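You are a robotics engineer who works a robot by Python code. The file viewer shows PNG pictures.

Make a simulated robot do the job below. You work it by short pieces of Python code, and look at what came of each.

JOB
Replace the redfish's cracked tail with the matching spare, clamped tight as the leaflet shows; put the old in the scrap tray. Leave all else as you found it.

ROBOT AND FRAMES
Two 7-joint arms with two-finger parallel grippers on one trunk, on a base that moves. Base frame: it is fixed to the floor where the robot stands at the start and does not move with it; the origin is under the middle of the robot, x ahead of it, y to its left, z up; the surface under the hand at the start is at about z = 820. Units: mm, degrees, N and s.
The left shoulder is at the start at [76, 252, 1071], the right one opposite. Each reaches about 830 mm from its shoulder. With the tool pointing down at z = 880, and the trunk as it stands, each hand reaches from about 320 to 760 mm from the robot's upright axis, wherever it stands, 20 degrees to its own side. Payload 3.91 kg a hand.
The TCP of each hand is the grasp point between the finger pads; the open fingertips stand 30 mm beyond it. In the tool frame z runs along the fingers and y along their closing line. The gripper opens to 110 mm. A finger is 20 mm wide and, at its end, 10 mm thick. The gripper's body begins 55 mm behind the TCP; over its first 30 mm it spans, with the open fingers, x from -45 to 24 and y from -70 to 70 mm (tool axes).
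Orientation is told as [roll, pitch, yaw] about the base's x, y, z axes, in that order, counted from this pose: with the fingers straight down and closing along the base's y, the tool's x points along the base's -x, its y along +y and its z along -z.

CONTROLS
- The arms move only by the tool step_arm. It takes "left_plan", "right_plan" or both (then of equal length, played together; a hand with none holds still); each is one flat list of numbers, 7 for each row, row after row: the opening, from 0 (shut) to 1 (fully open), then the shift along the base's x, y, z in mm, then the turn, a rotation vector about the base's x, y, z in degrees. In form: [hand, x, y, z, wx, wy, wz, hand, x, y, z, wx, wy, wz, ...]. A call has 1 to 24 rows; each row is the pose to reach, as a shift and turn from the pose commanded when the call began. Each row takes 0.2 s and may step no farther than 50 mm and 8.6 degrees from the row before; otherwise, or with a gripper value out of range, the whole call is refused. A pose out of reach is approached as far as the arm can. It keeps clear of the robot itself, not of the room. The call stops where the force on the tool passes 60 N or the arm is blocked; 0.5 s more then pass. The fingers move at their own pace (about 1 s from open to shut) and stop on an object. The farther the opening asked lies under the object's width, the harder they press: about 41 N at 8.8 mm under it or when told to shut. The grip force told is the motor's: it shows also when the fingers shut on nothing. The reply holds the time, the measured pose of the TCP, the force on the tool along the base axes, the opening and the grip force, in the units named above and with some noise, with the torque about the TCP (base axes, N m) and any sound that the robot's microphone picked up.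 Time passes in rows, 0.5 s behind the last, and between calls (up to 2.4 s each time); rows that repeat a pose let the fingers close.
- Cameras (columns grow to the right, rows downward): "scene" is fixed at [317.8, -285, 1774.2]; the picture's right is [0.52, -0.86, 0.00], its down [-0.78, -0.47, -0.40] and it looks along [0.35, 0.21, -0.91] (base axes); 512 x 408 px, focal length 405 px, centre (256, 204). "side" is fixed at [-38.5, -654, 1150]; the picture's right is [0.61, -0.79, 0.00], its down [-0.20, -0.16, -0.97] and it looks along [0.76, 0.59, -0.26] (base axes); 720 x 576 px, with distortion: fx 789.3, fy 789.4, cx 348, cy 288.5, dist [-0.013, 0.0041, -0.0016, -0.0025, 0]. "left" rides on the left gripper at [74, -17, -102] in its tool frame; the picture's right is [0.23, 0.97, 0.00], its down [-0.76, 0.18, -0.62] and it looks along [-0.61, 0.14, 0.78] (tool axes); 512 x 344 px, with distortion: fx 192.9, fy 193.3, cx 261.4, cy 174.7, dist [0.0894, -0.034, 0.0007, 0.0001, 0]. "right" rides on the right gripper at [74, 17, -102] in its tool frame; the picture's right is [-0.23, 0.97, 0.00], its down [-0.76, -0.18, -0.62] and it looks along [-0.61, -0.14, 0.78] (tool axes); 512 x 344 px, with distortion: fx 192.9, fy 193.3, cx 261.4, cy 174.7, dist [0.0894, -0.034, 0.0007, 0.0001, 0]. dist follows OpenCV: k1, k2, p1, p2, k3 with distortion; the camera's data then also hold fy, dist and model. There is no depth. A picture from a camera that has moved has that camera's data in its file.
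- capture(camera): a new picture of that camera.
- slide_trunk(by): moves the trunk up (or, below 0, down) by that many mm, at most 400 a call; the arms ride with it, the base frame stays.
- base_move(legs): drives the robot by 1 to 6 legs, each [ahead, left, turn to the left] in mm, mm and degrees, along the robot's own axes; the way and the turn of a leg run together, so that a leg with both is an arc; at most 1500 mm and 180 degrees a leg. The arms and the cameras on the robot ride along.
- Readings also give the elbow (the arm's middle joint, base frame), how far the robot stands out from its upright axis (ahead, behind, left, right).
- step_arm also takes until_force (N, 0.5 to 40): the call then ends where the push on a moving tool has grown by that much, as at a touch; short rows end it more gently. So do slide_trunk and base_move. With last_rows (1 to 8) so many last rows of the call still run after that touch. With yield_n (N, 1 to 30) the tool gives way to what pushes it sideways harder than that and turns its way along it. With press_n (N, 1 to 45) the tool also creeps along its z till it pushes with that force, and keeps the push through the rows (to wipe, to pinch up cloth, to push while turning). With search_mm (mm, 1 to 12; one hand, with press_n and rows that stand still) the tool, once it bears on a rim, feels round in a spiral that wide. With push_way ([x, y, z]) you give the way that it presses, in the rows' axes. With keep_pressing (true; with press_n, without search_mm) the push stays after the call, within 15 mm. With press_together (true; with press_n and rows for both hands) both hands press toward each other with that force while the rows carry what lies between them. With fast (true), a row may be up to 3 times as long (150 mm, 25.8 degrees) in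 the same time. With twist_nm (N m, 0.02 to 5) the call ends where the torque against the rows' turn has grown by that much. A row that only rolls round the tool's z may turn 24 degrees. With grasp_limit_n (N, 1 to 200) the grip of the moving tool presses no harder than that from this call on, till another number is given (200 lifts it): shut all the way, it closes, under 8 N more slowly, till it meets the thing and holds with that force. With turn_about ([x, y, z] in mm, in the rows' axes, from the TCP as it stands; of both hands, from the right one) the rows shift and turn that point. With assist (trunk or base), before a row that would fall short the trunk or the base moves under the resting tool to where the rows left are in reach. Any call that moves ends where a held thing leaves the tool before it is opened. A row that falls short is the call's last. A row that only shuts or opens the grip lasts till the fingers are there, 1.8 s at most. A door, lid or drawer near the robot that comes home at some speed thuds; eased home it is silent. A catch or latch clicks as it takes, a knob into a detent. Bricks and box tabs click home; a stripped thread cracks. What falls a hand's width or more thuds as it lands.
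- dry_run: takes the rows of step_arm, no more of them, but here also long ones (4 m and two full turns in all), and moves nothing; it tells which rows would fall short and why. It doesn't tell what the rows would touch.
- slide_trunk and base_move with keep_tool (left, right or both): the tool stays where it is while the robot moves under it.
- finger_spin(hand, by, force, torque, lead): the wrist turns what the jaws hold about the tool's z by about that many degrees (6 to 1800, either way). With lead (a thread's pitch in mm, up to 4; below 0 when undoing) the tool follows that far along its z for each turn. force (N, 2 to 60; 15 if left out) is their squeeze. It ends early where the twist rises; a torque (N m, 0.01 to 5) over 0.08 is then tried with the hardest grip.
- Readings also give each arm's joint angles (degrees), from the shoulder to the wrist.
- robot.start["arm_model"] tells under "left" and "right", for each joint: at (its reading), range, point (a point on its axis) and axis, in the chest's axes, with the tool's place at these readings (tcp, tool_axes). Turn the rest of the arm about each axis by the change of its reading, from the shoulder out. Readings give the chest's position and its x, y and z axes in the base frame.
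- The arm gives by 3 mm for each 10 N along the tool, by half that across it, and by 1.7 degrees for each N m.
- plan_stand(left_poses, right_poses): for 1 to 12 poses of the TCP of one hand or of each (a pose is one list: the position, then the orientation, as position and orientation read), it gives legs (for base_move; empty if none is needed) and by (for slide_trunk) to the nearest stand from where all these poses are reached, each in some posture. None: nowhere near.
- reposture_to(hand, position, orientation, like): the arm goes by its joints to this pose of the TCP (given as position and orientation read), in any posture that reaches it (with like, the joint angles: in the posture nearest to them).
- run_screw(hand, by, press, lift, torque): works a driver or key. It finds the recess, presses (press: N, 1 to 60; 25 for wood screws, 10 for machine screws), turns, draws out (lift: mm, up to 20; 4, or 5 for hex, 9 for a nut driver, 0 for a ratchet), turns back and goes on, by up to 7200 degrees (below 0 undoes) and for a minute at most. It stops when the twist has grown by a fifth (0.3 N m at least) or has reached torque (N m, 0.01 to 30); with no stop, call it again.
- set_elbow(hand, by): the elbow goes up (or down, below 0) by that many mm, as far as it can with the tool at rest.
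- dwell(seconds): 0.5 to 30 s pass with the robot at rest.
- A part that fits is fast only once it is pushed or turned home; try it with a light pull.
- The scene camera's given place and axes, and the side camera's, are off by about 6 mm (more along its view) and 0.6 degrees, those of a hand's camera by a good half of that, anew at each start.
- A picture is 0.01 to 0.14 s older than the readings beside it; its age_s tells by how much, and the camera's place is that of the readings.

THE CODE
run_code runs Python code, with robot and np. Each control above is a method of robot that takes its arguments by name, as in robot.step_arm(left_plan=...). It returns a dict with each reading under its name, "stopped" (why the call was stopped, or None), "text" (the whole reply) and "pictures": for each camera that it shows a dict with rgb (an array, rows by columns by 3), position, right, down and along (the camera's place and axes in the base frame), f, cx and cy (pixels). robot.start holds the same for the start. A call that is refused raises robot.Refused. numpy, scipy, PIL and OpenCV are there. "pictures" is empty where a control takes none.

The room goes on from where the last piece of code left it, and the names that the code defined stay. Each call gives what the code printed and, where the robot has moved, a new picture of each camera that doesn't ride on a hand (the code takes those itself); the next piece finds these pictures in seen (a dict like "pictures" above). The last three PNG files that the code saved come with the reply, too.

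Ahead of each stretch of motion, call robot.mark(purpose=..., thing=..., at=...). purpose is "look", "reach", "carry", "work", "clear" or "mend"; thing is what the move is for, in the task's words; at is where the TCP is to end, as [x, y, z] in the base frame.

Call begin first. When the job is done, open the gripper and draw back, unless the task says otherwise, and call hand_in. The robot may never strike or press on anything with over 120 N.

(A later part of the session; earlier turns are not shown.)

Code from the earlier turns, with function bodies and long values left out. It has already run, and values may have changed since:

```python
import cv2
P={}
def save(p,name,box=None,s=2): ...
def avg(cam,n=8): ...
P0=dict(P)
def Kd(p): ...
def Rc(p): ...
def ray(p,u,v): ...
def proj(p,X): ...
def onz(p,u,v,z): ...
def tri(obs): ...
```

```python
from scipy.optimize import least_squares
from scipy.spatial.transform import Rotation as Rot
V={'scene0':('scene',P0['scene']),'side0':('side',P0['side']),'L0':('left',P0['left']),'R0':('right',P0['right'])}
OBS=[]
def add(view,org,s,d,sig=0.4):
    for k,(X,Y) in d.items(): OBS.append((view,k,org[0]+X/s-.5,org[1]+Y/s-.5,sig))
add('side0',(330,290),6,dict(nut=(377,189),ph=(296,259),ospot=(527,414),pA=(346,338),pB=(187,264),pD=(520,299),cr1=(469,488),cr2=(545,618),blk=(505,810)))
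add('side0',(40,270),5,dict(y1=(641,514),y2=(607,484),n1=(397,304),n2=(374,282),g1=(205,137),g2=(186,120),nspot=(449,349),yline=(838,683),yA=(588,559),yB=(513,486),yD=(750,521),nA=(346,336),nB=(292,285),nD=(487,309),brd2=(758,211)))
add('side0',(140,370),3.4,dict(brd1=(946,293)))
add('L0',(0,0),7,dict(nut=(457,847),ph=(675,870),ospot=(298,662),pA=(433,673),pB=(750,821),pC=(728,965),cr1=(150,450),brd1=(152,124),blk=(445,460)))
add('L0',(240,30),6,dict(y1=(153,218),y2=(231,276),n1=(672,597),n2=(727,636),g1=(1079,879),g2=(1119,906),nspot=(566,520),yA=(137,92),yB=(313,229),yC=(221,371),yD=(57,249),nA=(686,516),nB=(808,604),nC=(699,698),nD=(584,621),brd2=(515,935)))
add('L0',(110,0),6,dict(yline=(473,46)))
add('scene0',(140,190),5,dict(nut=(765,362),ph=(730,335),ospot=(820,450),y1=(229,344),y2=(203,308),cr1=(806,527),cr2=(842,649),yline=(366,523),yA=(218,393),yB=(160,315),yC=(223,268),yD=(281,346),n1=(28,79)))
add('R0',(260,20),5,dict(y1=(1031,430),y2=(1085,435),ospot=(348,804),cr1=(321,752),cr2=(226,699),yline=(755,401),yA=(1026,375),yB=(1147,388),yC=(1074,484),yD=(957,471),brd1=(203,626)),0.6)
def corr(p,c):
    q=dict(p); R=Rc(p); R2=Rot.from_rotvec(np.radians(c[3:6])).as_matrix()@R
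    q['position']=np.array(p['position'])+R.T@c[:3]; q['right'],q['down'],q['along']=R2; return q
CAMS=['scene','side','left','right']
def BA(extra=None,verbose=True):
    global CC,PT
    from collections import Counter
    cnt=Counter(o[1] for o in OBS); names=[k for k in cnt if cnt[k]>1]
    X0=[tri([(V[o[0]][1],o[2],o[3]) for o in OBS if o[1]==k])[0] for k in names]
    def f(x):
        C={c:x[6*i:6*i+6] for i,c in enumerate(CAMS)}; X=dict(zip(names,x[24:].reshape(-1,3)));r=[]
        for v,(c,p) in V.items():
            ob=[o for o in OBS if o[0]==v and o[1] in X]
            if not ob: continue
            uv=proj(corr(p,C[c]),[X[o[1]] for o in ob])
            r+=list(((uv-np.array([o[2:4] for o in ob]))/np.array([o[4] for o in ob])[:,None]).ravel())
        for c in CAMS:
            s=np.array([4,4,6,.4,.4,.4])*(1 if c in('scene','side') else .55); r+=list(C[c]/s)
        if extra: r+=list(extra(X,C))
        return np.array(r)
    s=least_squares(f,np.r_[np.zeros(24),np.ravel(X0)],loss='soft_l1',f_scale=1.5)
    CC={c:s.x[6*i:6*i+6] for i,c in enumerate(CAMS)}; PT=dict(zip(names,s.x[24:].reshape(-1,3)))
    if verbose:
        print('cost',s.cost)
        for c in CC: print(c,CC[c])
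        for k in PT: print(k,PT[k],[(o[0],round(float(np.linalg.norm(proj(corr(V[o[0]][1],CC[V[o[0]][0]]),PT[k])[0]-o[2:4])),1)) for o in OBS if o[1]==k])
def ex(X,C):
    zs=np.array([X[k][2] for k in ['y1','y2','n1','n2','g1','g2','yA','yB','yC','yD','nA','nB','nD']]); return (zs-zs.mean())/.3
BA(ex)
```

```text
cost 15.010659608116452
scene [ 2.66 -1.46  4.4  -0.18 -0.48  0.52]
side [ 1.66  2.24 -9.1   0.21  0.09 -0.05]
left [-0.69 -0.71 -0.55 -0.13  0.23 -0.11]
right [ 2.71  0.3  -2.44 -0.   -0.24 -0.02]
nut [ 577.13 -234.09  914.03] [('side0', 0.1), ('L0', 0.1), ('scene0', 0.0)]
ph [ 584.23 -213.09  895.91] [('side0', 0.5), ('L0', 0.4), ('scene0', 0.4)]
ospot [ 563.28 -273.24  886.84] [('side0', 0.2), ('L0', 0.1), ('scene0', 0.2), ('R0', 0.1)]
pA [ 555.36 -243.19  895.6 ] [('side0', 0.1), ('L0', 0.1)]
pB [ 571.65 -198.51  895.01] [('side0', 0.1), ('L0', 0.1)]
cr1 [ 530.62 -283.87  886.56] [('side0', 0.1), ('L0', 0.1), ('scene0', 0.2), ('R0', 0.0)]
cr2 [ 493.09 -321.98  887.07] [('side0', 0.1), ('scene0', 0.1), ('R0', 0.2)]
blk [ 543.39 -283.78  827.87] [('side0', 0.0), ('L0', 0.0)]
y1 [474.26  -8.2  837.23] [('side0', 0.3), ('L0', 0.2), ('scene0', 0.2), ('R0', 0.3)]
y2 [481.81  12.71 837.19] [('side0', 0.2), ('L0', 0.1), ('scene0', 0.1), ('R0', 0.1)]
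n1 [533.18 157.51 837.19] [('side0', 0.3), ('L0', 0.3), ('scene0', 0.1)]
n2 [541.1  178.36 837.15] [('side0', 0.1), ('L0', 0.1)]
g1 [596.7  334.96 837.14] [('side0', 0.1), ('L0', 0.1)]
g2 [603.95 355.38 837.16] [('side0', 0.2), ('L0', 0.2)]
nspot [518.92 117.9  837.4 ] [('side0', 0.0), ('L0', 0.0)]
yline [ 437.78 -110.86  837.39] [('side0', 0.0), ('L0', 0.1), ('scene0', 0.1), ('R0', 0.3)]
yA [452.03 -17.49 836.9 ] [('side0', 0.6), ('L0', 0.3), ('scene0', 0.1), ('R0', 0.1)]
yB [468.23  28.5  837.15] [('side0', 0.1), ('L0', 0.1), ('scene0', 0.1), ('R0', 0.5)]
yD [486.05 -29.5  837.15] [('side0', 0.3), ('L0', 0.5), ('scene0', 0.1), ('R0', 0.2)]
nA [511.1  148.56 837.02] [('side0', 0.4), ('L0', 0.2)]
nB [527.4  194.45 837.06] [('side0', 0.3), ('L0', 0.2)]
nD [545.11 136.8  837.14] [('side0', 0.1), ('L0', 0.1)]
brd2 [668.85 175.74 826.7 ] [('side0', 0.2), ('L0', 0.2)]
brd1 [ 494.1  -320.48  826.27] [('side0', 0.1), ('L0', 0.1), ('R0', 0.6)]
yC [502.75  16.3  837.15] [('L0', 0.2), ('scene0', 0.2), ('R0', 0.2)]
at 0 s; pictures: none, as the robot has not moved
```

```python
def cv(v): return corr(V[v][1],CC[V[v][0]])
a=PT['g2']-PT['y1'];a[2]=0;a/=np.linalg.norm(a);print('rail',np.degrees(np.arctan2(a[1],a[0])))
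for p,q in [('brd2','brd1'),('ph','ospot'),('n2','nspot'),('nB','nA'),('y2','yline')]:
    d=PT[p]-PT[q];print(p,q,np.degrees(np.arctan2(d[1],d[0])),np.linalg.norm(d[:2]))
th=np.radians(70.6);a=np.array([np.cos(th),np.sin(th),0]);b=np.array([a[1],-a[0],0]);O=PT['nut']*[1,1,0]
def loc(X): return np.array([(X-O)@a,(X-O)@b,X[2]])
def glo(A,B,z): return O+A*a+B*b+[0,0,z]
def px(org,s,X,Y): return org[0]+X/s-.5,org[1]+Y/s-.5
S=cv('side0');SC=cv('scene0')
def zat(p,uv,xy):
    o,r=ray(p,*uv);t=(np.array(xy[:2])-o[:2])@r[:2]/(r[:2]@r[:2]);return o+t*r
for n,(X,Y) in dict(platetop=(346,338),platebot=(346,388),tabbot=(342,412),seatbot=(341,465)).items(): print(n,zat(S,px((330,290),6,X,Y),PT['pA']))
print('nut w',np.linalg.norm(zat(S,px((330,290),6,301,192),PT['nut'])-zat(S,px((330,290),6,458,192),PT['nut'])),'neck',np.linalg.norm(zat(S,px((330,290),6,335,290),PT['nut'])-zat(S,px((330,290),6,420,290),PT['nut'])))
print('head bottom',zat(S,px((330,290),6,377,256),PT['nut']))
c=onz(S,*px((330,290),6,1025,843),826.4);print('board corner',loc(c),'table',zat(S,px((330,290),6,1025,903),c))
for X,Y in [(572,495),(312,708),(863,858),(595,1095)]: print('tray',loc(onz(SC,*px((140,190),5,X,Y),850)))
print(tri([(SC,*px((140,190),5,858,857)),(S,*px((140,370),3.4,974,358))]))
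for X,Y in [(857,692),(828,672),(1048,522),(1040,495)]: print('tail',loc(onz(SC,*px((140,190),5,X,Y),887)))
print('stand foot',loc(onz(SC,*px((140,190),5,1000,228),816)))
print('leaflet corner',loc(tri([(SC,*px((220,0),5,620,1070)),(S,*px((300,20),4,803,985))])[0]),loc(tri([(SC,*px((220,0),5,1097,519)),(S,*px((300,20),4,1247,8))])[0]))
for k in PT: print(k,loc(PT[k]))
for h in ['left','right']: print(robot.start['arm_model'][h])
for yaw in [70.6,-19.4,-109.4]:
    print(yaw,'L',robot.plan_stand(left_poses=[[580,-225,910,0,0,yaw]]))
    print(yaw,'R',robot.plan_stand(right_poses=[[580,-225,910,0,0,yaw],[536,165,858,0,0,yaw],[536,165,960,0,0,yaw]]))
```

```text
rail 70.36863695895597
brd2 brd1 70.59991069218172 526.0868236230948
ph ospot 70.79768801131182 63.688309562308504
n2 nspot 69.85400914243863 64.39806953674953
nB nA 70.44885304461795 48.69664348462395
y2 yline 70.38860445660751 131.18599568873702
platetop [ 555.4  -243.24  895.67]
platebot [ 555.46 -243.33  887.04]
tabbot [ 555.11 -242.83  882.86]
seatbot [ 555.08 -242.79  873.62]
nut w 26.12953140179106 neck 14.23139212229884
head bottom [ 577.19 -234.17  902.22]
board corner [-110.41   47.96  826.4 ] table [ 585.93 -354.63  816.07]
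tray [ 18.33 -92.84 850.  ]
tray [  17.38 -239.5   850.  ]
tray [-179.54  -94.03  850.  ]
tray [-177.27 -239.32  850.  ]
(array([ 427.9, -370.1,  852.2]), [0.1, 0.1])
tail [-127.82  -57.16  887.  ]
tail [-114.06  -61.2   887.  ]
tail [-127.47   55.7   887.  ]
tail [-116.81   61.27  887.  ]
stand foot [ -6.84 162.63 816.  ]
leaflet corner [  6.43 150.16 949.9 ] [   7.26  302.74 1209.5 ]
nut [  0.     0.   914.03]
ph [ 22.16  -0.28 895.91]
ospot [-41.52  -0.06 886.84]
pA [-15.81 -17.52 895.6 ]
pB [ 31.74 -16.99 895.01]
cr1 [-62.4  -27.33 886.56]
cr2 [-110.81  -50.08  887.07]
blk [-58.07 -15.33 827.87]
y1 [ 178.89 -172.07  837.23]
y2 [ 201.13 -171.89  837.19]
n1 [ 354.76 -171.53  837.19]
n2 [ 377.06 -170.99  837.15]
g1 [ 543.24 -170.56  837.14]
g2 [ 564.91 -170.51  837.16]
nspot [ 312.67 -171.83  837.4 ]
yline [  69.95 -172.37  837.39]
yA [ 162.75 -189.95  836.9 ]
yB [ 211.51 -189.94  837.15]
yD [ 162.72 -153.87  837.15]
nA [ 339.   -189.39  837.02]
nB [ 387.69 -189.26  837.06]
nD [ 339.2  -153.4   837.14]
brd2 [417.02 -49.62 826.7 ]
brd1 [-109.06  -49.62  826.27]
yC [ 211.46 -153.33  837.15]
{'at': [134.95, 8.97, -79.15, 82.27, -78.4, 104.27, -103.9], 'range': [[-66.0, 170.0], [-23.0, 147.0], [-147.0, 147.0], [2.0, 144.0], [-164.0, 164.0], [-115.0, 115.0], [-172.0, 172.0]], 'point': [[20.0, 182.0, 0.0], [20.0, 252.0, 0.0], [89.8, 267.6, 69.7], [251.9, 274.8, 239.5], [279.6, 190.9, 292.0], [294.2, -5.5, 361.6], [323.1, -5.6, 314.8]], 'axis': [[0.0, -1.0, 0.0], [-0.7065, 0.0, 0.7077], [-0.699, -0.1559, -0.6979], [0.7147, -0.1859, -0.6743], [-0.0696, 0.9404, -0.333], [0.8255, 0.2417, 0.51], [-0.5257, 0.0002, 0.8507]], 'slides': [False, False, False, False, False, False, False], 'tcp': [394.0, -5.6, 199.9], 'tool_axes': [[-0.8507, -0.0015, -0.5257], [-0.0011, 1.0, -0.001], [0.5257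, -0.0002, -0.8507]]}
{'at': [38.73, 113.79, 26.86, 120.91, -51.04, 103.89, -139.83], 'range': [[-66.0, 170.0], [-23.0, 147.0], [-147.0, 147.0], [2.0, 144.0], [-164.0, 164.0], [-115.0, 115.0], [-172.0, 172.0]], 'point': [[20.0, -182.0, 0.0], [20.0, -252.0, 0.0], [-5.2, -343.4, 31.4], [-50.9, -551.0, 131.2], [-1.0, -510.2, 211.2], [104.4, -379.4, 335.3], [133.3, -379.4, 288.5]], 'axis': [[0.0, -1.0, 0.0], [-0.7801, 0.0, -0.6257], [-0.2524, -0.915, 0.3147], [-0.8632, 0.3599, 0.354], [0.5047, 0.6264, 0.594], [-0.549, 0.7639, -0.3391], [0.5256, 0.0001, -0.8507]], 'slides': [False, False, False, False, False, False, False], 'tcp': [204.3, -379.3, 173.7], 'tool_axes': [[-0.8507, -0.0002, -0.5256], [-0.0003, 1.0, 0.0], [0.5256, 0.0001, -0.8507]]}
70.6 L {'stopped': None, 'text': 'legs: [[150.0, -75.0, 0.0], [0.0, 0.0, -15.0]]\nby: 0.0', 'legs': [[150.0, -75.0, 0.0], [0.0, 0.0, -15.0]], 'by': 0.0, 'pictures': {}}
70.6 R {'stopped': None, 'text': 'legs: [[0.0, 0.0, 30.0]]\nby: 0.0', 'legs': [[0.0, 0.0, 30.0]], 'by': 0.0, 'pictures': {}}
-19.4 L {'stopped': None, 'text': 'legs: [[150.0, -75.0, 0.0], [0.0, 0.0, -15.0]]\nby: 0.0', 'legs': [[150.0, -75.0, 0.0], [0.0, 0.0, -15.0]], 'by': 0.0, 'pictures': {}}
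-19.4 R {'stopped': None, 'text': 'legs: [[0.0, 0.0, 30.0]]\nby: 0.0', 'legs': [[0.0, 0.0, 30.0]], 'by': 0.0, 'pictures': {}}
-109.4 L {'stopped': None, 'text': 'legs: [[150.0, -75.0, 0.0], [0.0, 0.0, -15.0]]\nby: 0.0', 'legs': [[150.0, -75.0, 0.0], [0.0, 0.0, -15.0]], 'by': 0.0, 'pictures': {}}
-109.4 R {'stopped': None, 'text': 'legs: [[0.0, 0.0, 30.0]]\nby: 0.0', 'legs': [[0.0, 0.0, 30.0]], 'by': 0.0, 'pictures': {}}
at 0 s; pictures: scene, side
```

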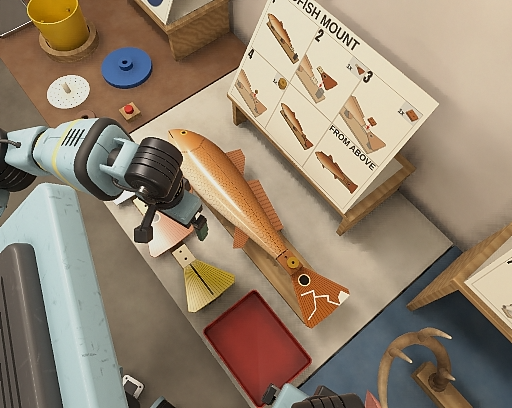

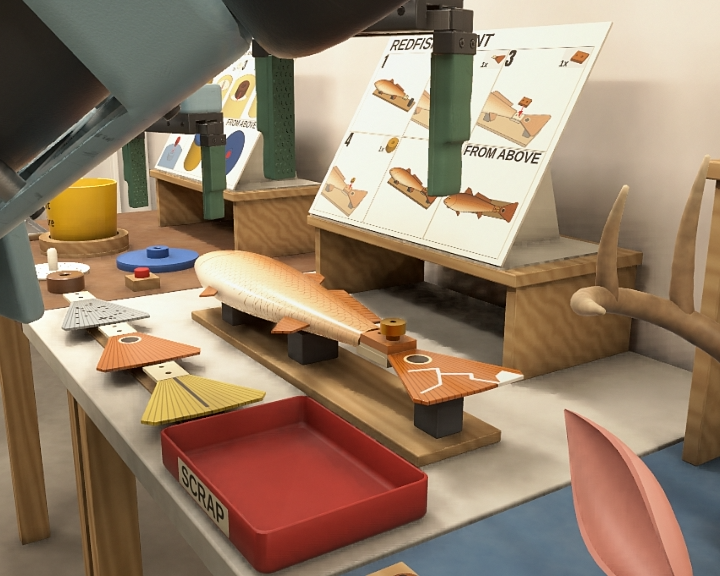

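```python
rp=np.array(robot.start['right_position']);lp=np.array(robot.start['left_position'])
def dry(h,pts,p0):
    pl=[]
    for p in pts: pl+=[0.5,*(np.array(p[:3])-p0),0,0,p[3]]
    try: return robot.dry_run(**{h+'_plan':[float(x) for x in pl]})['text']
    except robot.Refused as e: return 'REF '+str(e)
print(dry('right',[[577,-234,1000,70.6],[577,-234,910,70.6],[577,-234,1000,70.6],[410,-215,950,70.6],[410,-215,850,70.6]],rp))
print(dry('right',[[577,-234,1000,70.6],[536,-100,880,70.6],[536,165,858,70.6]],rp))
for yaw in [70.6,-19.4,-109.4]:
    print(yaw,dry('left',[[577,-234,1000,yaw],[577,-234,930,yaw],[580,-225,910,yaw]],lp))
    print(yaw,dry('left',[[536,165,950,yaw],[536,165,858,yaw]],lp))
print(robot.plan_stand(right_poses=[[580,-225,910,0,0,70.6],[536,165,858,0,0,70.6]])['text'])
print(robot.plan_stand(right_poses=[[580,-225,910,0,0,70.6],[536,165,858,0,0,70.6],[536,165,920,0,0,70.6],[410,-215,850,0,0,70.6]])['text'])
print(robot.plan_stand(right_poses=[[580,-225,910,0,0,70.6],[410,-215,850,0,0,70.6]],left_poses=[[580,-225,910,0,0,-109.4],[580,-225,970,0,0,-109.4],[536,165,858,0,0,-109.4]])['text'])
```

```text
right hand would fall short: row 1, 2, 3, 4, 5 (row 1: joint 6, 7 at its end (1 is at the shoulder); short by 106.0 mm and 24.0 degrees; another posture of the arm reaches the last pose; with assist the robot looks for a place from which the rows are in reach)
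right hand would fall short: row 1, 2, 3 (row 1: joint 6, 7 at its end (1 is at the shoulder); short by 106.0 mm and 24.0 degrees; no clear posture reaches the last pose from here; it does with the base 100.0 mm ahead and 0.0 to the left; it does with the tool turned by [13.0, -27.0, 0.0] degrees about the base axes; with assist the robot looks for a place from which the rows are in reach)
70.6 left hand would fall short: row 1, 2, 3 (row 1: the arm would meet the robot's body; short by 143.0 mm and 41.0 degrees; no clear posture reaches the last pose from here; it does with the base 0.0 mm ahead and -200.0 to the left; with assist the robot looks for a place from which the rows are in reach)
70.6 every row is in reach
-19.4 left hand would fall short: row 1, 2, 3 (row 1: the arm would meet the robot's body; short by 140.0 mm and 11.0 degrees; no clear posture reaches the last pose from here; it does with the base 0.0 mm ahead and -200.0 to the left; with assist the robot looks for a place from which the rows are in reach)
-19.4 every row is in reach
-109.4 left hand would fall short: row 1, 2, 3 (row 1: the arm would meet the robot's body; short by 141.0 mm and 63.0 degrees; no clear posture reaches the last pose from here; it does with the base 0.0 mm ahead and -200.0 to the left; with assist the robot looks for a place from which the rows are in reach)
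-109.4 left hand would fall short: row 1, 2 (row 1: joint 7 at its end (1 is at the shoulder); short by 84.0 mm and 47.0 degrees; another posture of the arm reaches the last pose; with assist the robot looks for a place from which the rows are in reach)
legs: [[150.0, 75.0, 0.0]]
by: 0.0
legs: [[75.0, 150.0, 0.0]]
by: 100.0
legs: [[150.0, -75.0, 0.0], [0.0, 0.0, -15.0]]
by: 100.0
at 0 s; pictures: scene, side
```

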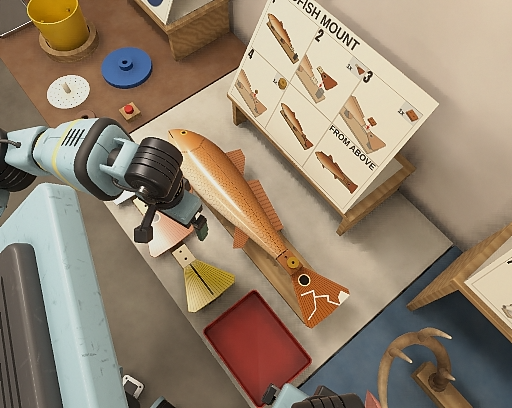

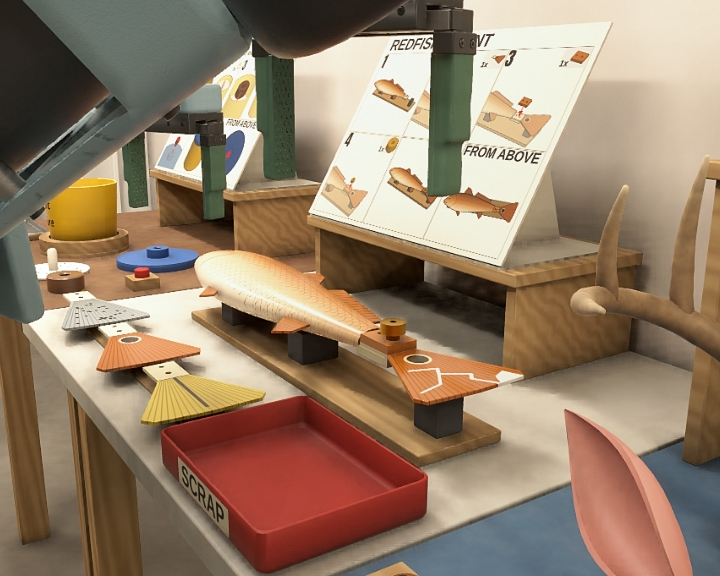

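```python
def rel(X,yaw,st):
    R=Rot.from_euler('z',-st[2],degrees=True); return [*R.apply(np.array(X)-[st[0],st[1],0]),yaw-st[2]]
print('robot now',loc(np.zeros(3)))
for A,B,H in [(29,-622,-25),(0,-580,-25),(-40,-580,-19.4),(0,-580,-30),(-60,-570,-19.4)]:
    st=[*glo(A,B,0)[:2],H]
    Lp=[glo(8,0,990),glo(8,0,912),glo(8,0,970),glo(-15,-166,950),glo(-15,-166,848),glo(-15,-166,930),glo(363,-171,920),glo(363,-171,858),glo(363,-171,980),glo(8,0,990),glo(8,0,912)]
    Rp=[glo(0,0,1000),glo(0,0,928)]
    print(A,B,H,np.round(st))
    print('  L',dry('left',[rel(X,70.6,st) for X in Lp],lp))
    for y in (-19.4,-109.4): print('  R',y,dry('right',[rel(X,y,st) for X in Rp],rp))
save(P['scene'],'a.png',(0,150,260,408),4)
save(P['scene'],'b.png',(300,200,512,408),5)
save(P['right'],'c.png',(0,90,280,260),4.5)
```

```text
robot now [  29.1  -622.12    0.  ]
29 -622 -25 [  0.  -0. -25.]
  L every row is in reach
  R -19.4 right hand would fall short: row 1, 2 (row 1: joint 2 at its end (1 is at the shoulder); short by 222.0 mm and 2.0 degrees; the last pose is in reach with the trunk moved by 100.0 mm; with assist the robot looks for a place from which the rows are in reach)
  R -109.4 right hand would fall short: row 1, 2 (row 1: joint 2 at its end (1 is at the shoulder); short by 221.0 mm and 36.0 degrees; the last pose is in reach with the trunk moved by 100.0 mm; with assist the robot looks for a place from which the rows are in reach)
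0 -580 -25 [ 30. -41. -25.]
  L every row is in reach
  R -19.4 right hand would fall short: row 1, 2 (row 1: joint 2 at its end (1 is at the shoulder); short by 222.0 mm and 2.0 degrees; the last pose is in reach with the trunk moved by 100.0 mm; with assist the robot looks for a place from which the rows are in reach)
  R -109.4 right hand would fall short: row 1, 2 (row 1: joint 2 at its end (1 is at the shoulder); short by 222.0 mm and 36.0 degrees; the last pose is in reach with the trunk moved by 100.0 mm; with assist the robot looks for a place from which the rows are in reach)
-40 -580 -19.4 [ 17. -79. -19.]
  L every row is in reach
  R -19.4 right hand would fall short: row 1, 2 (row 1: joint 2 at its end (1 is at the shoulder); short by 208.0 mm and 0.0 degrees; the last pose is in reach with the trunk moved by 100.0 mm; with assist the robot looks for a place from which the rows are in reach)
  R -109.4 right hand would fall short: row 1, 2 (row 1: joint 2 at its end (1 is at the shoulder); short by 207.0 mm and 37.0 degrees; the last pose is in reach with the trunk moved by 100.0 mm; with assist the robot looks for a place from which the rows are in reach)
0 -580 -30 [ 30. -41. -30.]
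  L every row is in reach
  R -19.4 right hand would fall short: row 1, 2 (row 1: joint 2 at its end (1 is at the shoulder); short by 266.0 mm and 5.0 degrees; no clear posture reaches the last pose from here; it does with the base 100.0 mm ahead and 0.0 to the left and the trunk moved by 150.0; with assist the robot looks for a place from which the rows are in reach)
  R -109.4 right hand would fall short: row 1, 2 (row 1: joint 2 at its end (1 is at the shoulder); short by 266.0 mm and 37.0 degrees; no clear posture reaches the last pose from here; it does with the base 100.0 mm ahead and 0.0 to the left and the trunk moved by 150.0; with assist the robot looks for a place from which the rows are in reach)
-60 -570 -19.4 [  20. -101.  -19.]
  L every row is in reach
  R -19.4 right hand would fall short: row 1, 2 (row 1: joint 2 at its end (1 is at the shoulder); short by 222.0 mm and 0.0 degrees; the last pose is in reach with the trunk moved by 100.0 mm; with assist the robot looks for a place from which the rows are in reach)
  R -109.4 right hand would fall short: row 1, 2 (row 1: joint 2 at its end (1 is at the shoulder); short by 222.0 mm and 39.0 degrees; the last pose is in reach with the trunk moved by 100.0 mm; with assist the robot looks for a place from which the rows are in reach)
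at 0 s; pictures: scene, side, a.png, b.png, c.png
```

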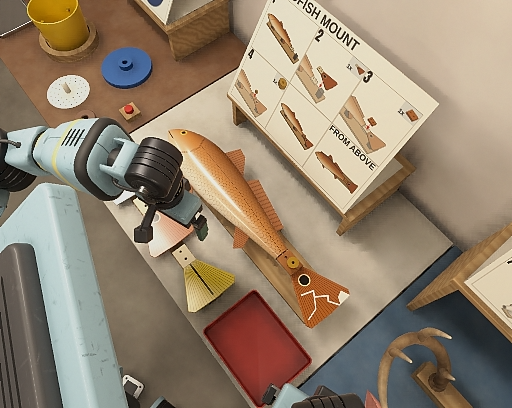

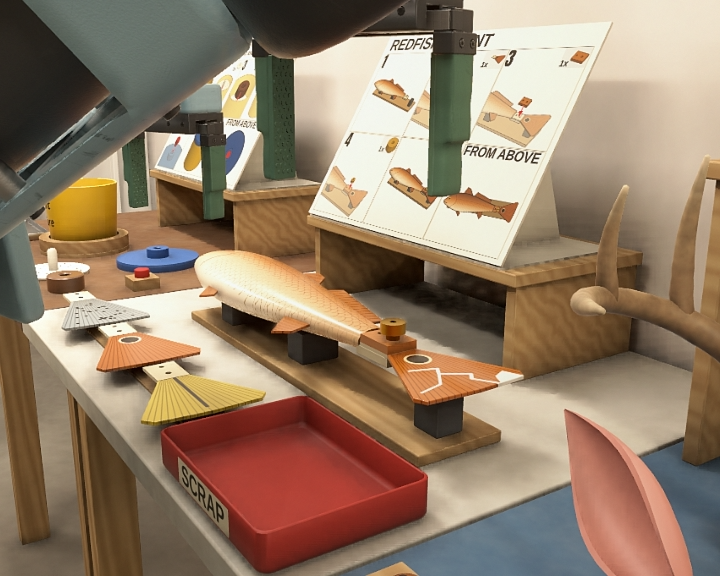

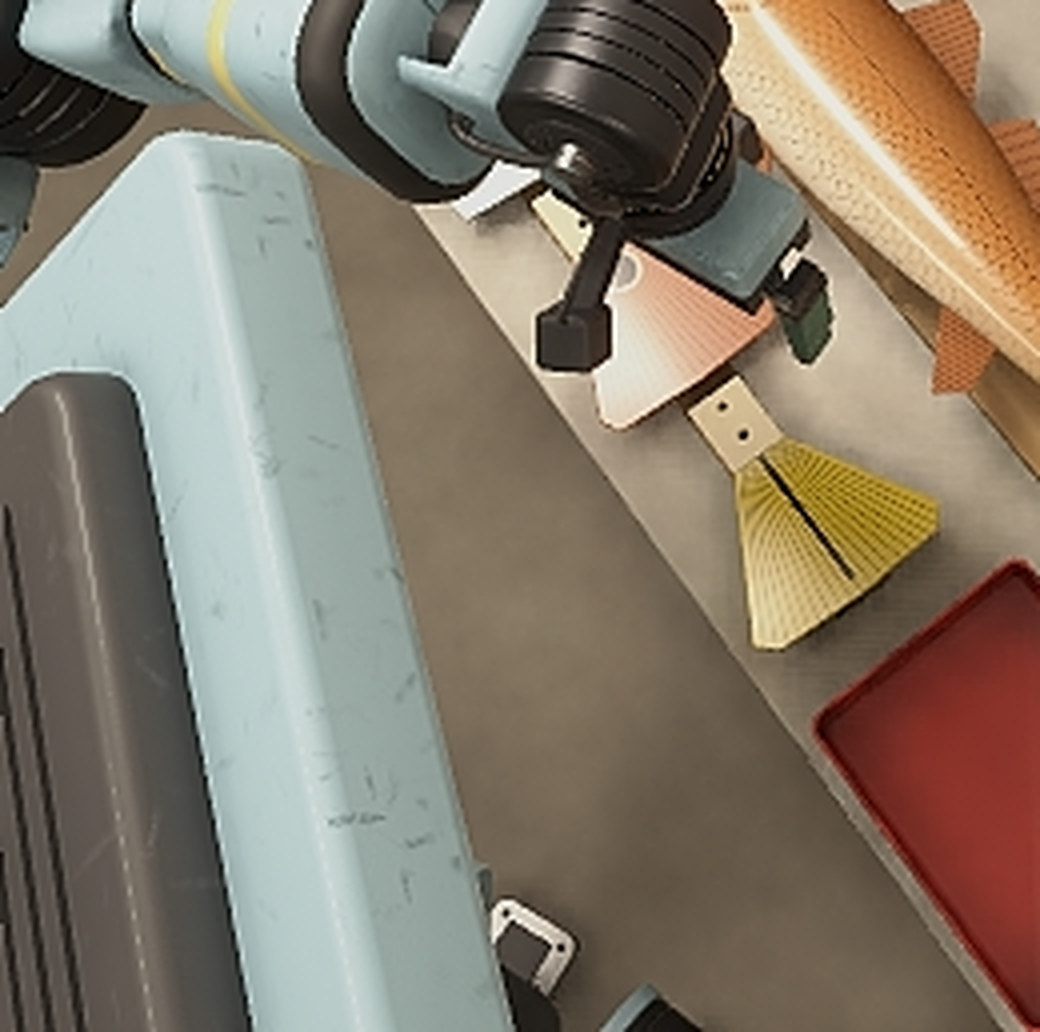

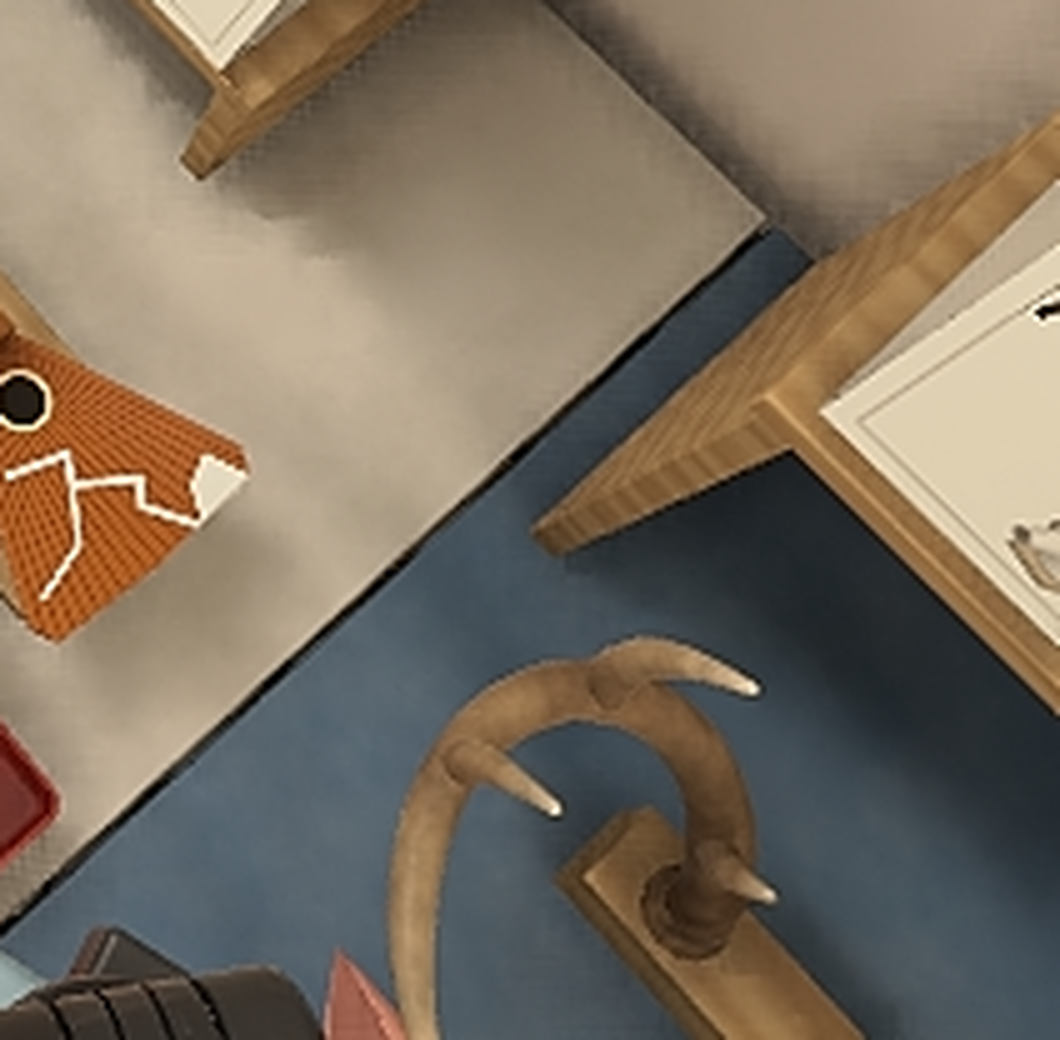

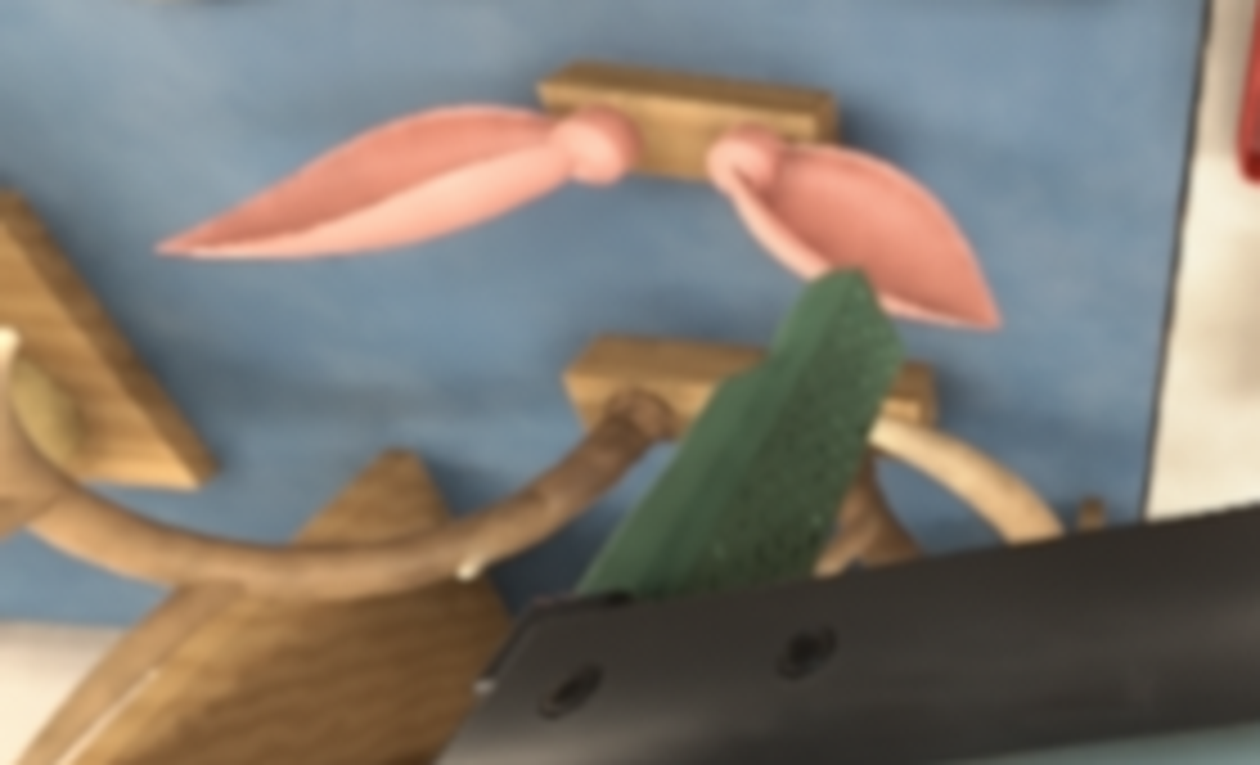

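```python
def ortho(p,z,ar=(-220,480),br=(-280,170),s=2,grid=50):
    A,B=np.meshgrid(np.arange(ar[1],ar[0],-1/s),np.arange(br[1],br[0],-1/s))
    X=O+A.reshape(-1,1)*a+B.reshape(-1,1)*b+[0,0,z]
    K,d=Kd(p);Y=(X-p['position'])@Rc(p).T;x=Y[:,0]/Y[:,2];y=Y[:,1]/Y[:,2];r2=x*x+y*y;k=1+d[0]*r2+d[1]*r2*r2
    u=K[0,0]*(x*k+2*d[2]*x*y+d[3]*(r2+2*x*x))+K[0,2];v=K[1,1]*(y*k+d[2]*(r2+2*y*y)+2*d[3]*x*y)+K[1,2]
    u[(r2>3.5)|(Y[:,2]<0)]=-9
    im=cv2.remap(p['rgb'],u.reshape(A.shape).astype(np.float32),v.reshape(A.shape).astype(np.float32),cv2.INTER_CUBIC)
    if grid:
        for g in range(int(np.ceil(ar[0]/grid))*grid,int(ar[1]),grid):
            x=int(round((ar[1]-g)*s));im[::3,min(x,im.shape[1]-1)]=(0,160,255);cv2.putText(im,str(g),(x+2,12),0,.4,(0,0,255))
        for g in range(int(np.ceil(br[0]/grid))*grid,int(br[1]),grid):
            y=int(round((br[1]-g)*s));im[min(y,im.shape[0]-1),::3]=(0,160,255);cv2.putText(im,str(g),(2,y-2),0,.4,(0,0,255))
    return im
save(ortho(SC,883),'a.png',s=1)
save(ortho(cv('L0'),837),'b.png',s=1)
print('fin',loc(tri([(SC,*px((140,190),5,467,291)),(S,*px((40,270),5,1160,305))])[0]))
st=[*glo(0,-580,0)[:2],-25]
Y=-19.4
Lp=[(0,0,990,Y),(0,0,930,Y),(0,0,975,Y),(85,-90,950,Y),(85,-90,850,Y),(85,-90,960,Y),(8,0,970,70.6),(8,0,915,70.6),(8,0,970,70.6),(182,-105,960,Y),(182,-105,846,Y),(182,-105,960,Y),(8,0,970,70.6),(-15,-166,950,70.6),(-15,-166,848,70.6),(-15,-166,930,70.6),(363,-171,920,70.6),(363,-171,858,70.6),(363,-171,960,70.6),(8,0,970,70.6),(8,0,912,70.6)]
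print(dry('left',[rel(glo(*p[:3]),p[3],st) for p in Lp],lp))
```

```text
fin [114.89 -76.54 886.1 ]
every row is in reach
at 0 s; pictures: scene, side, a.png, b.png
```

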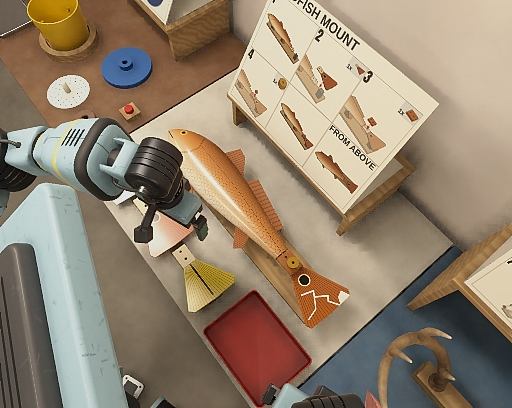

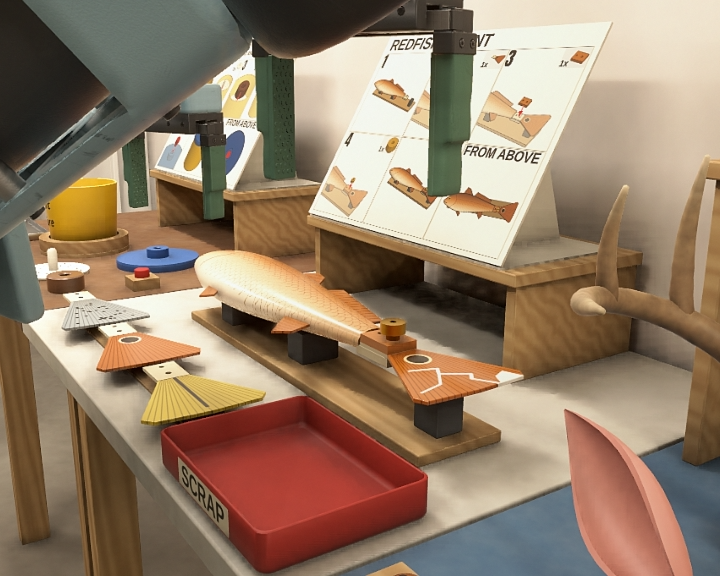

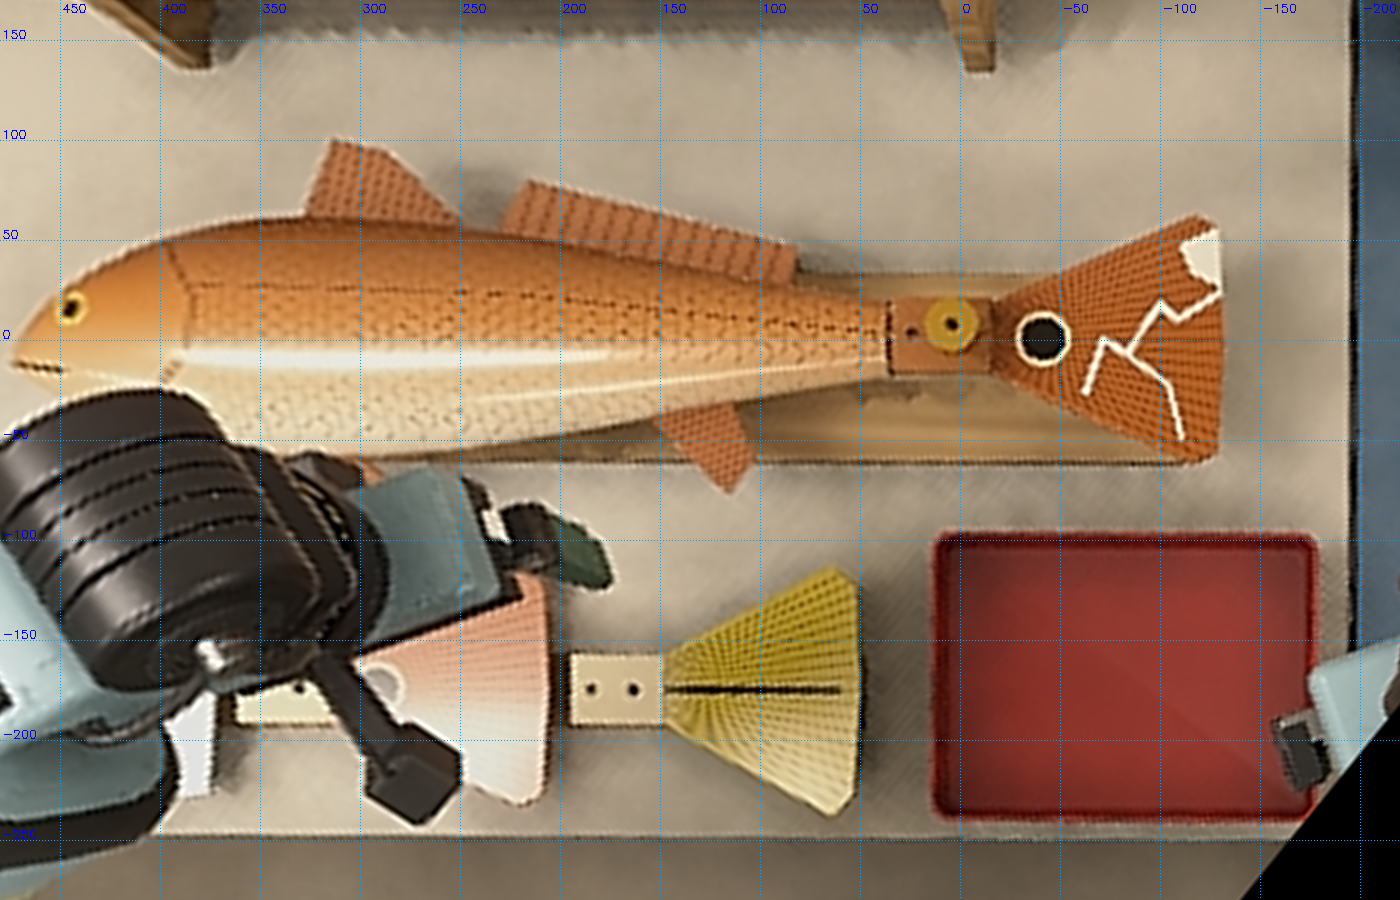

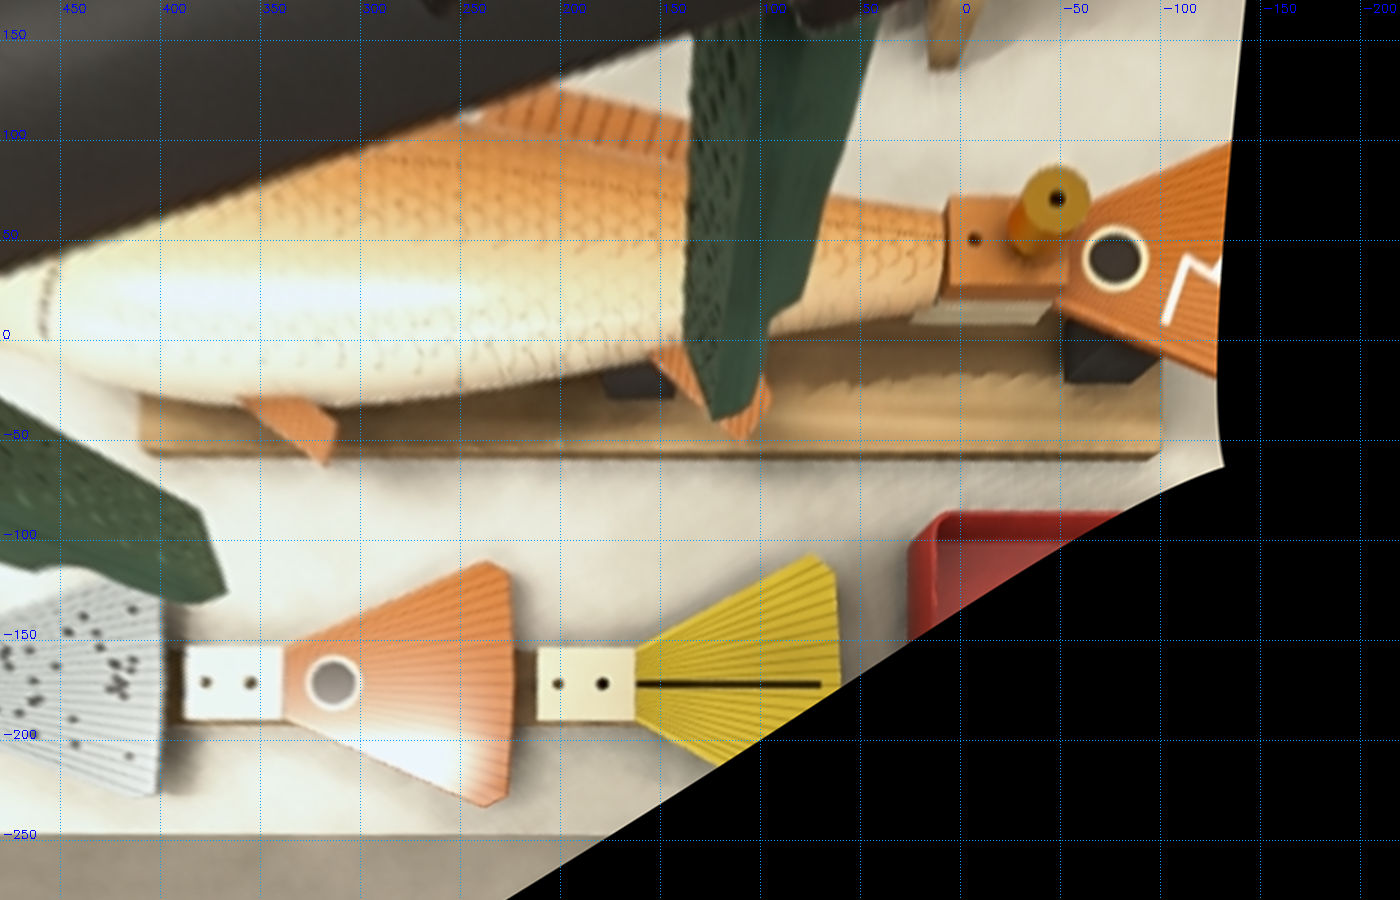

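```python
def show(r,h='left'):
    global last
    last=r
    print('t',r['time'],'stop',r['stopped'],'| pos',r[h+'_position'],'loc',loc(np.array(r[h+'_position'])),'ori',r[h+'_orientation'],'F',r[h+'_contact_force'],'M',r[h+'_moment'],'w',r[h+'_gripper_width'],'g',r[h+'_grip_force'],'q',r[h+'_joint angles'])
robot.mark(purpose='reach',thing='clamp nut of the redfish tail',at=[480,-256,1045])
r=robot.base_move(legs=[[38,-34,-25]])
print(r['text']);show(r)
L1=avg('left');V['L1']=('left',L1)
save(L1,'a.png',None,2.5)
print(proj(cv('L1'),[PT[k] for k in ['nut','ph','ospot','y1','y2']])*2.5+1.25)
```

```text
time: 1.5
left_position: [478.8, -259.5, 1045.1]
left_orientation: [0.3, -0.1, -25.1]
left_contact_force: [-0.3, -1.3, 0.9]
left_moment: [0.03, -0.02, 0.03]
left_gripper_width: 110.0
left_grip_force: 0.1
left_joint angles: [135.0, 8.9, -79.2, 82.2, -78.4, 104.3, -103.9]
left_elbow: [508.3, 37.8, 1152.9]
right_position: [161.2, -523.6, 1121.1]
right_orientation: [0.2, 0.0, -25.1]
right_contact_force: [-0.5, -0.3, -0.4]
right_moment: [0.03, 0.0, -0.03]
right_gripper_width: 110.3
right_grip_force: 0.1
right_joint angles: [38.8, 113.7, 26.9, 120.9, -51.0, 103.9, -139.8]
right_elbow: [-128.7, -579.4, 1218.9]
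trunk travel left (down, up): [-335.0, 180.0]
robot x, y, heading: [31.7, -40.6, -25.3]
stands out: [544.0, 310.0, 340.0, 632.0]
chest position: [82.8, -67.1, 1081.3]
chest axes: [[0.7708, -0.3604, -0.5254], [0.4243, 0.9055, 0.0013], [0.4753, -0.2239, 0.8509]]
t 1.5 stop None | pos [478.8, -259.5, 1045.1] loc [ -56.63  -84.31 1045.1 ] ori [0.3, -0.1, -25.1] F [-0.3, -1.3, 0.9] M [0.03, -0.02, 0.03] w 110.0 g 0.1 q [135.0, 8.9, -79.2, 82.2, -78.4, 104.3, -103.9]
[[ 735.76  413.11]
 [ 767.04  399.4 ]
 [ 665.46  381.08]
 [1150.32   80.17]
 [1189.56   88.1 ]]
at 2 s; pictures: scene, side, a.png
```

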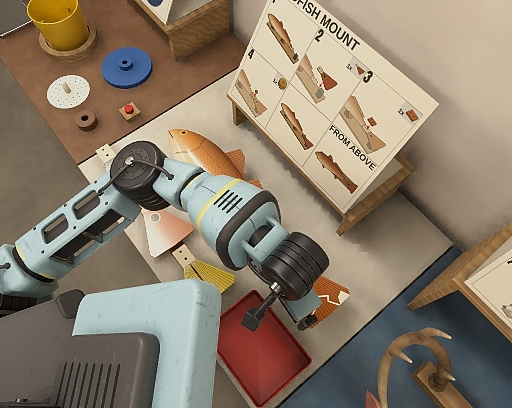

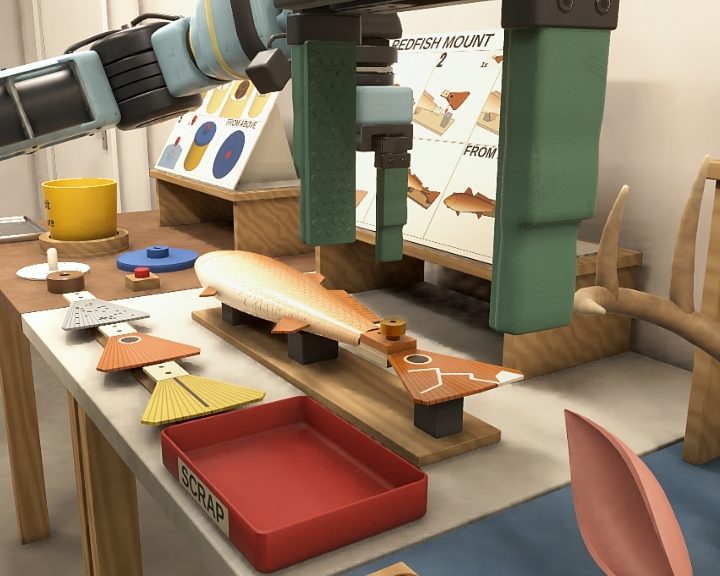

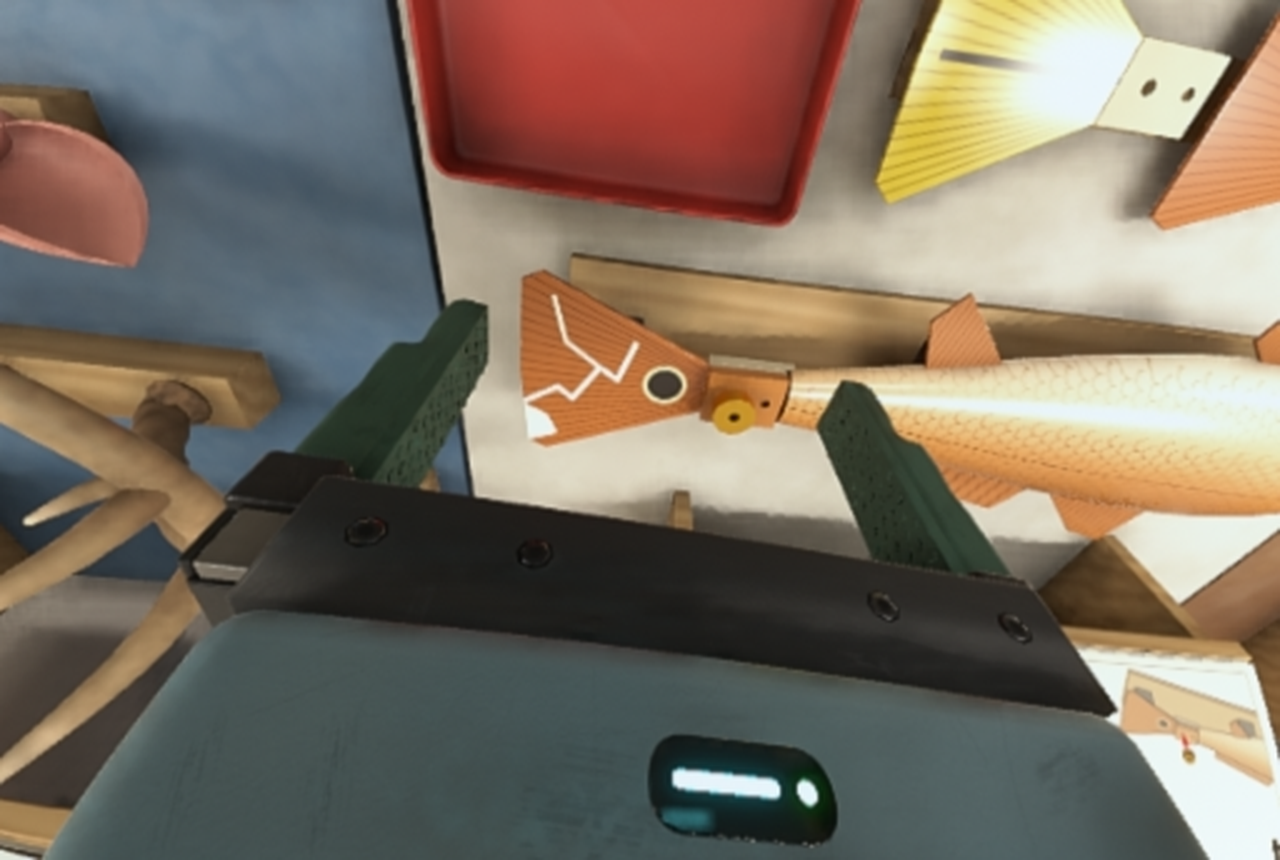

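```python
for i in range(3):
    r=robot.capture(camera='left');p=r['pictures']['left'];print(r.get('time'),r.get('left_position'),r.get('left_orientation'),p['position'],p['along']*100,p['age_s'])
print(r['text'])
save(L1,'a.png',(195,90,345,190),8)
save(L1,'b.png',(340,0,512,140),7)
S1=avg('side');save(S1,'c.png',(380,30,520,170),7)
```

```text
None None None [ 405.2 -245.8 1147.2] [ 61.12 -12.6  -78.14] 0.027
None None None [ 405.2 -245.8 1147.2] [ 61.12 -12.6  -78.14] 0.027
None None None [ 405.2 -245.8 1147.2] [ 61.12 -12.6  -78.14] 0.027
taken
at 2 s; pictures: a.png, b.png, c.png
```

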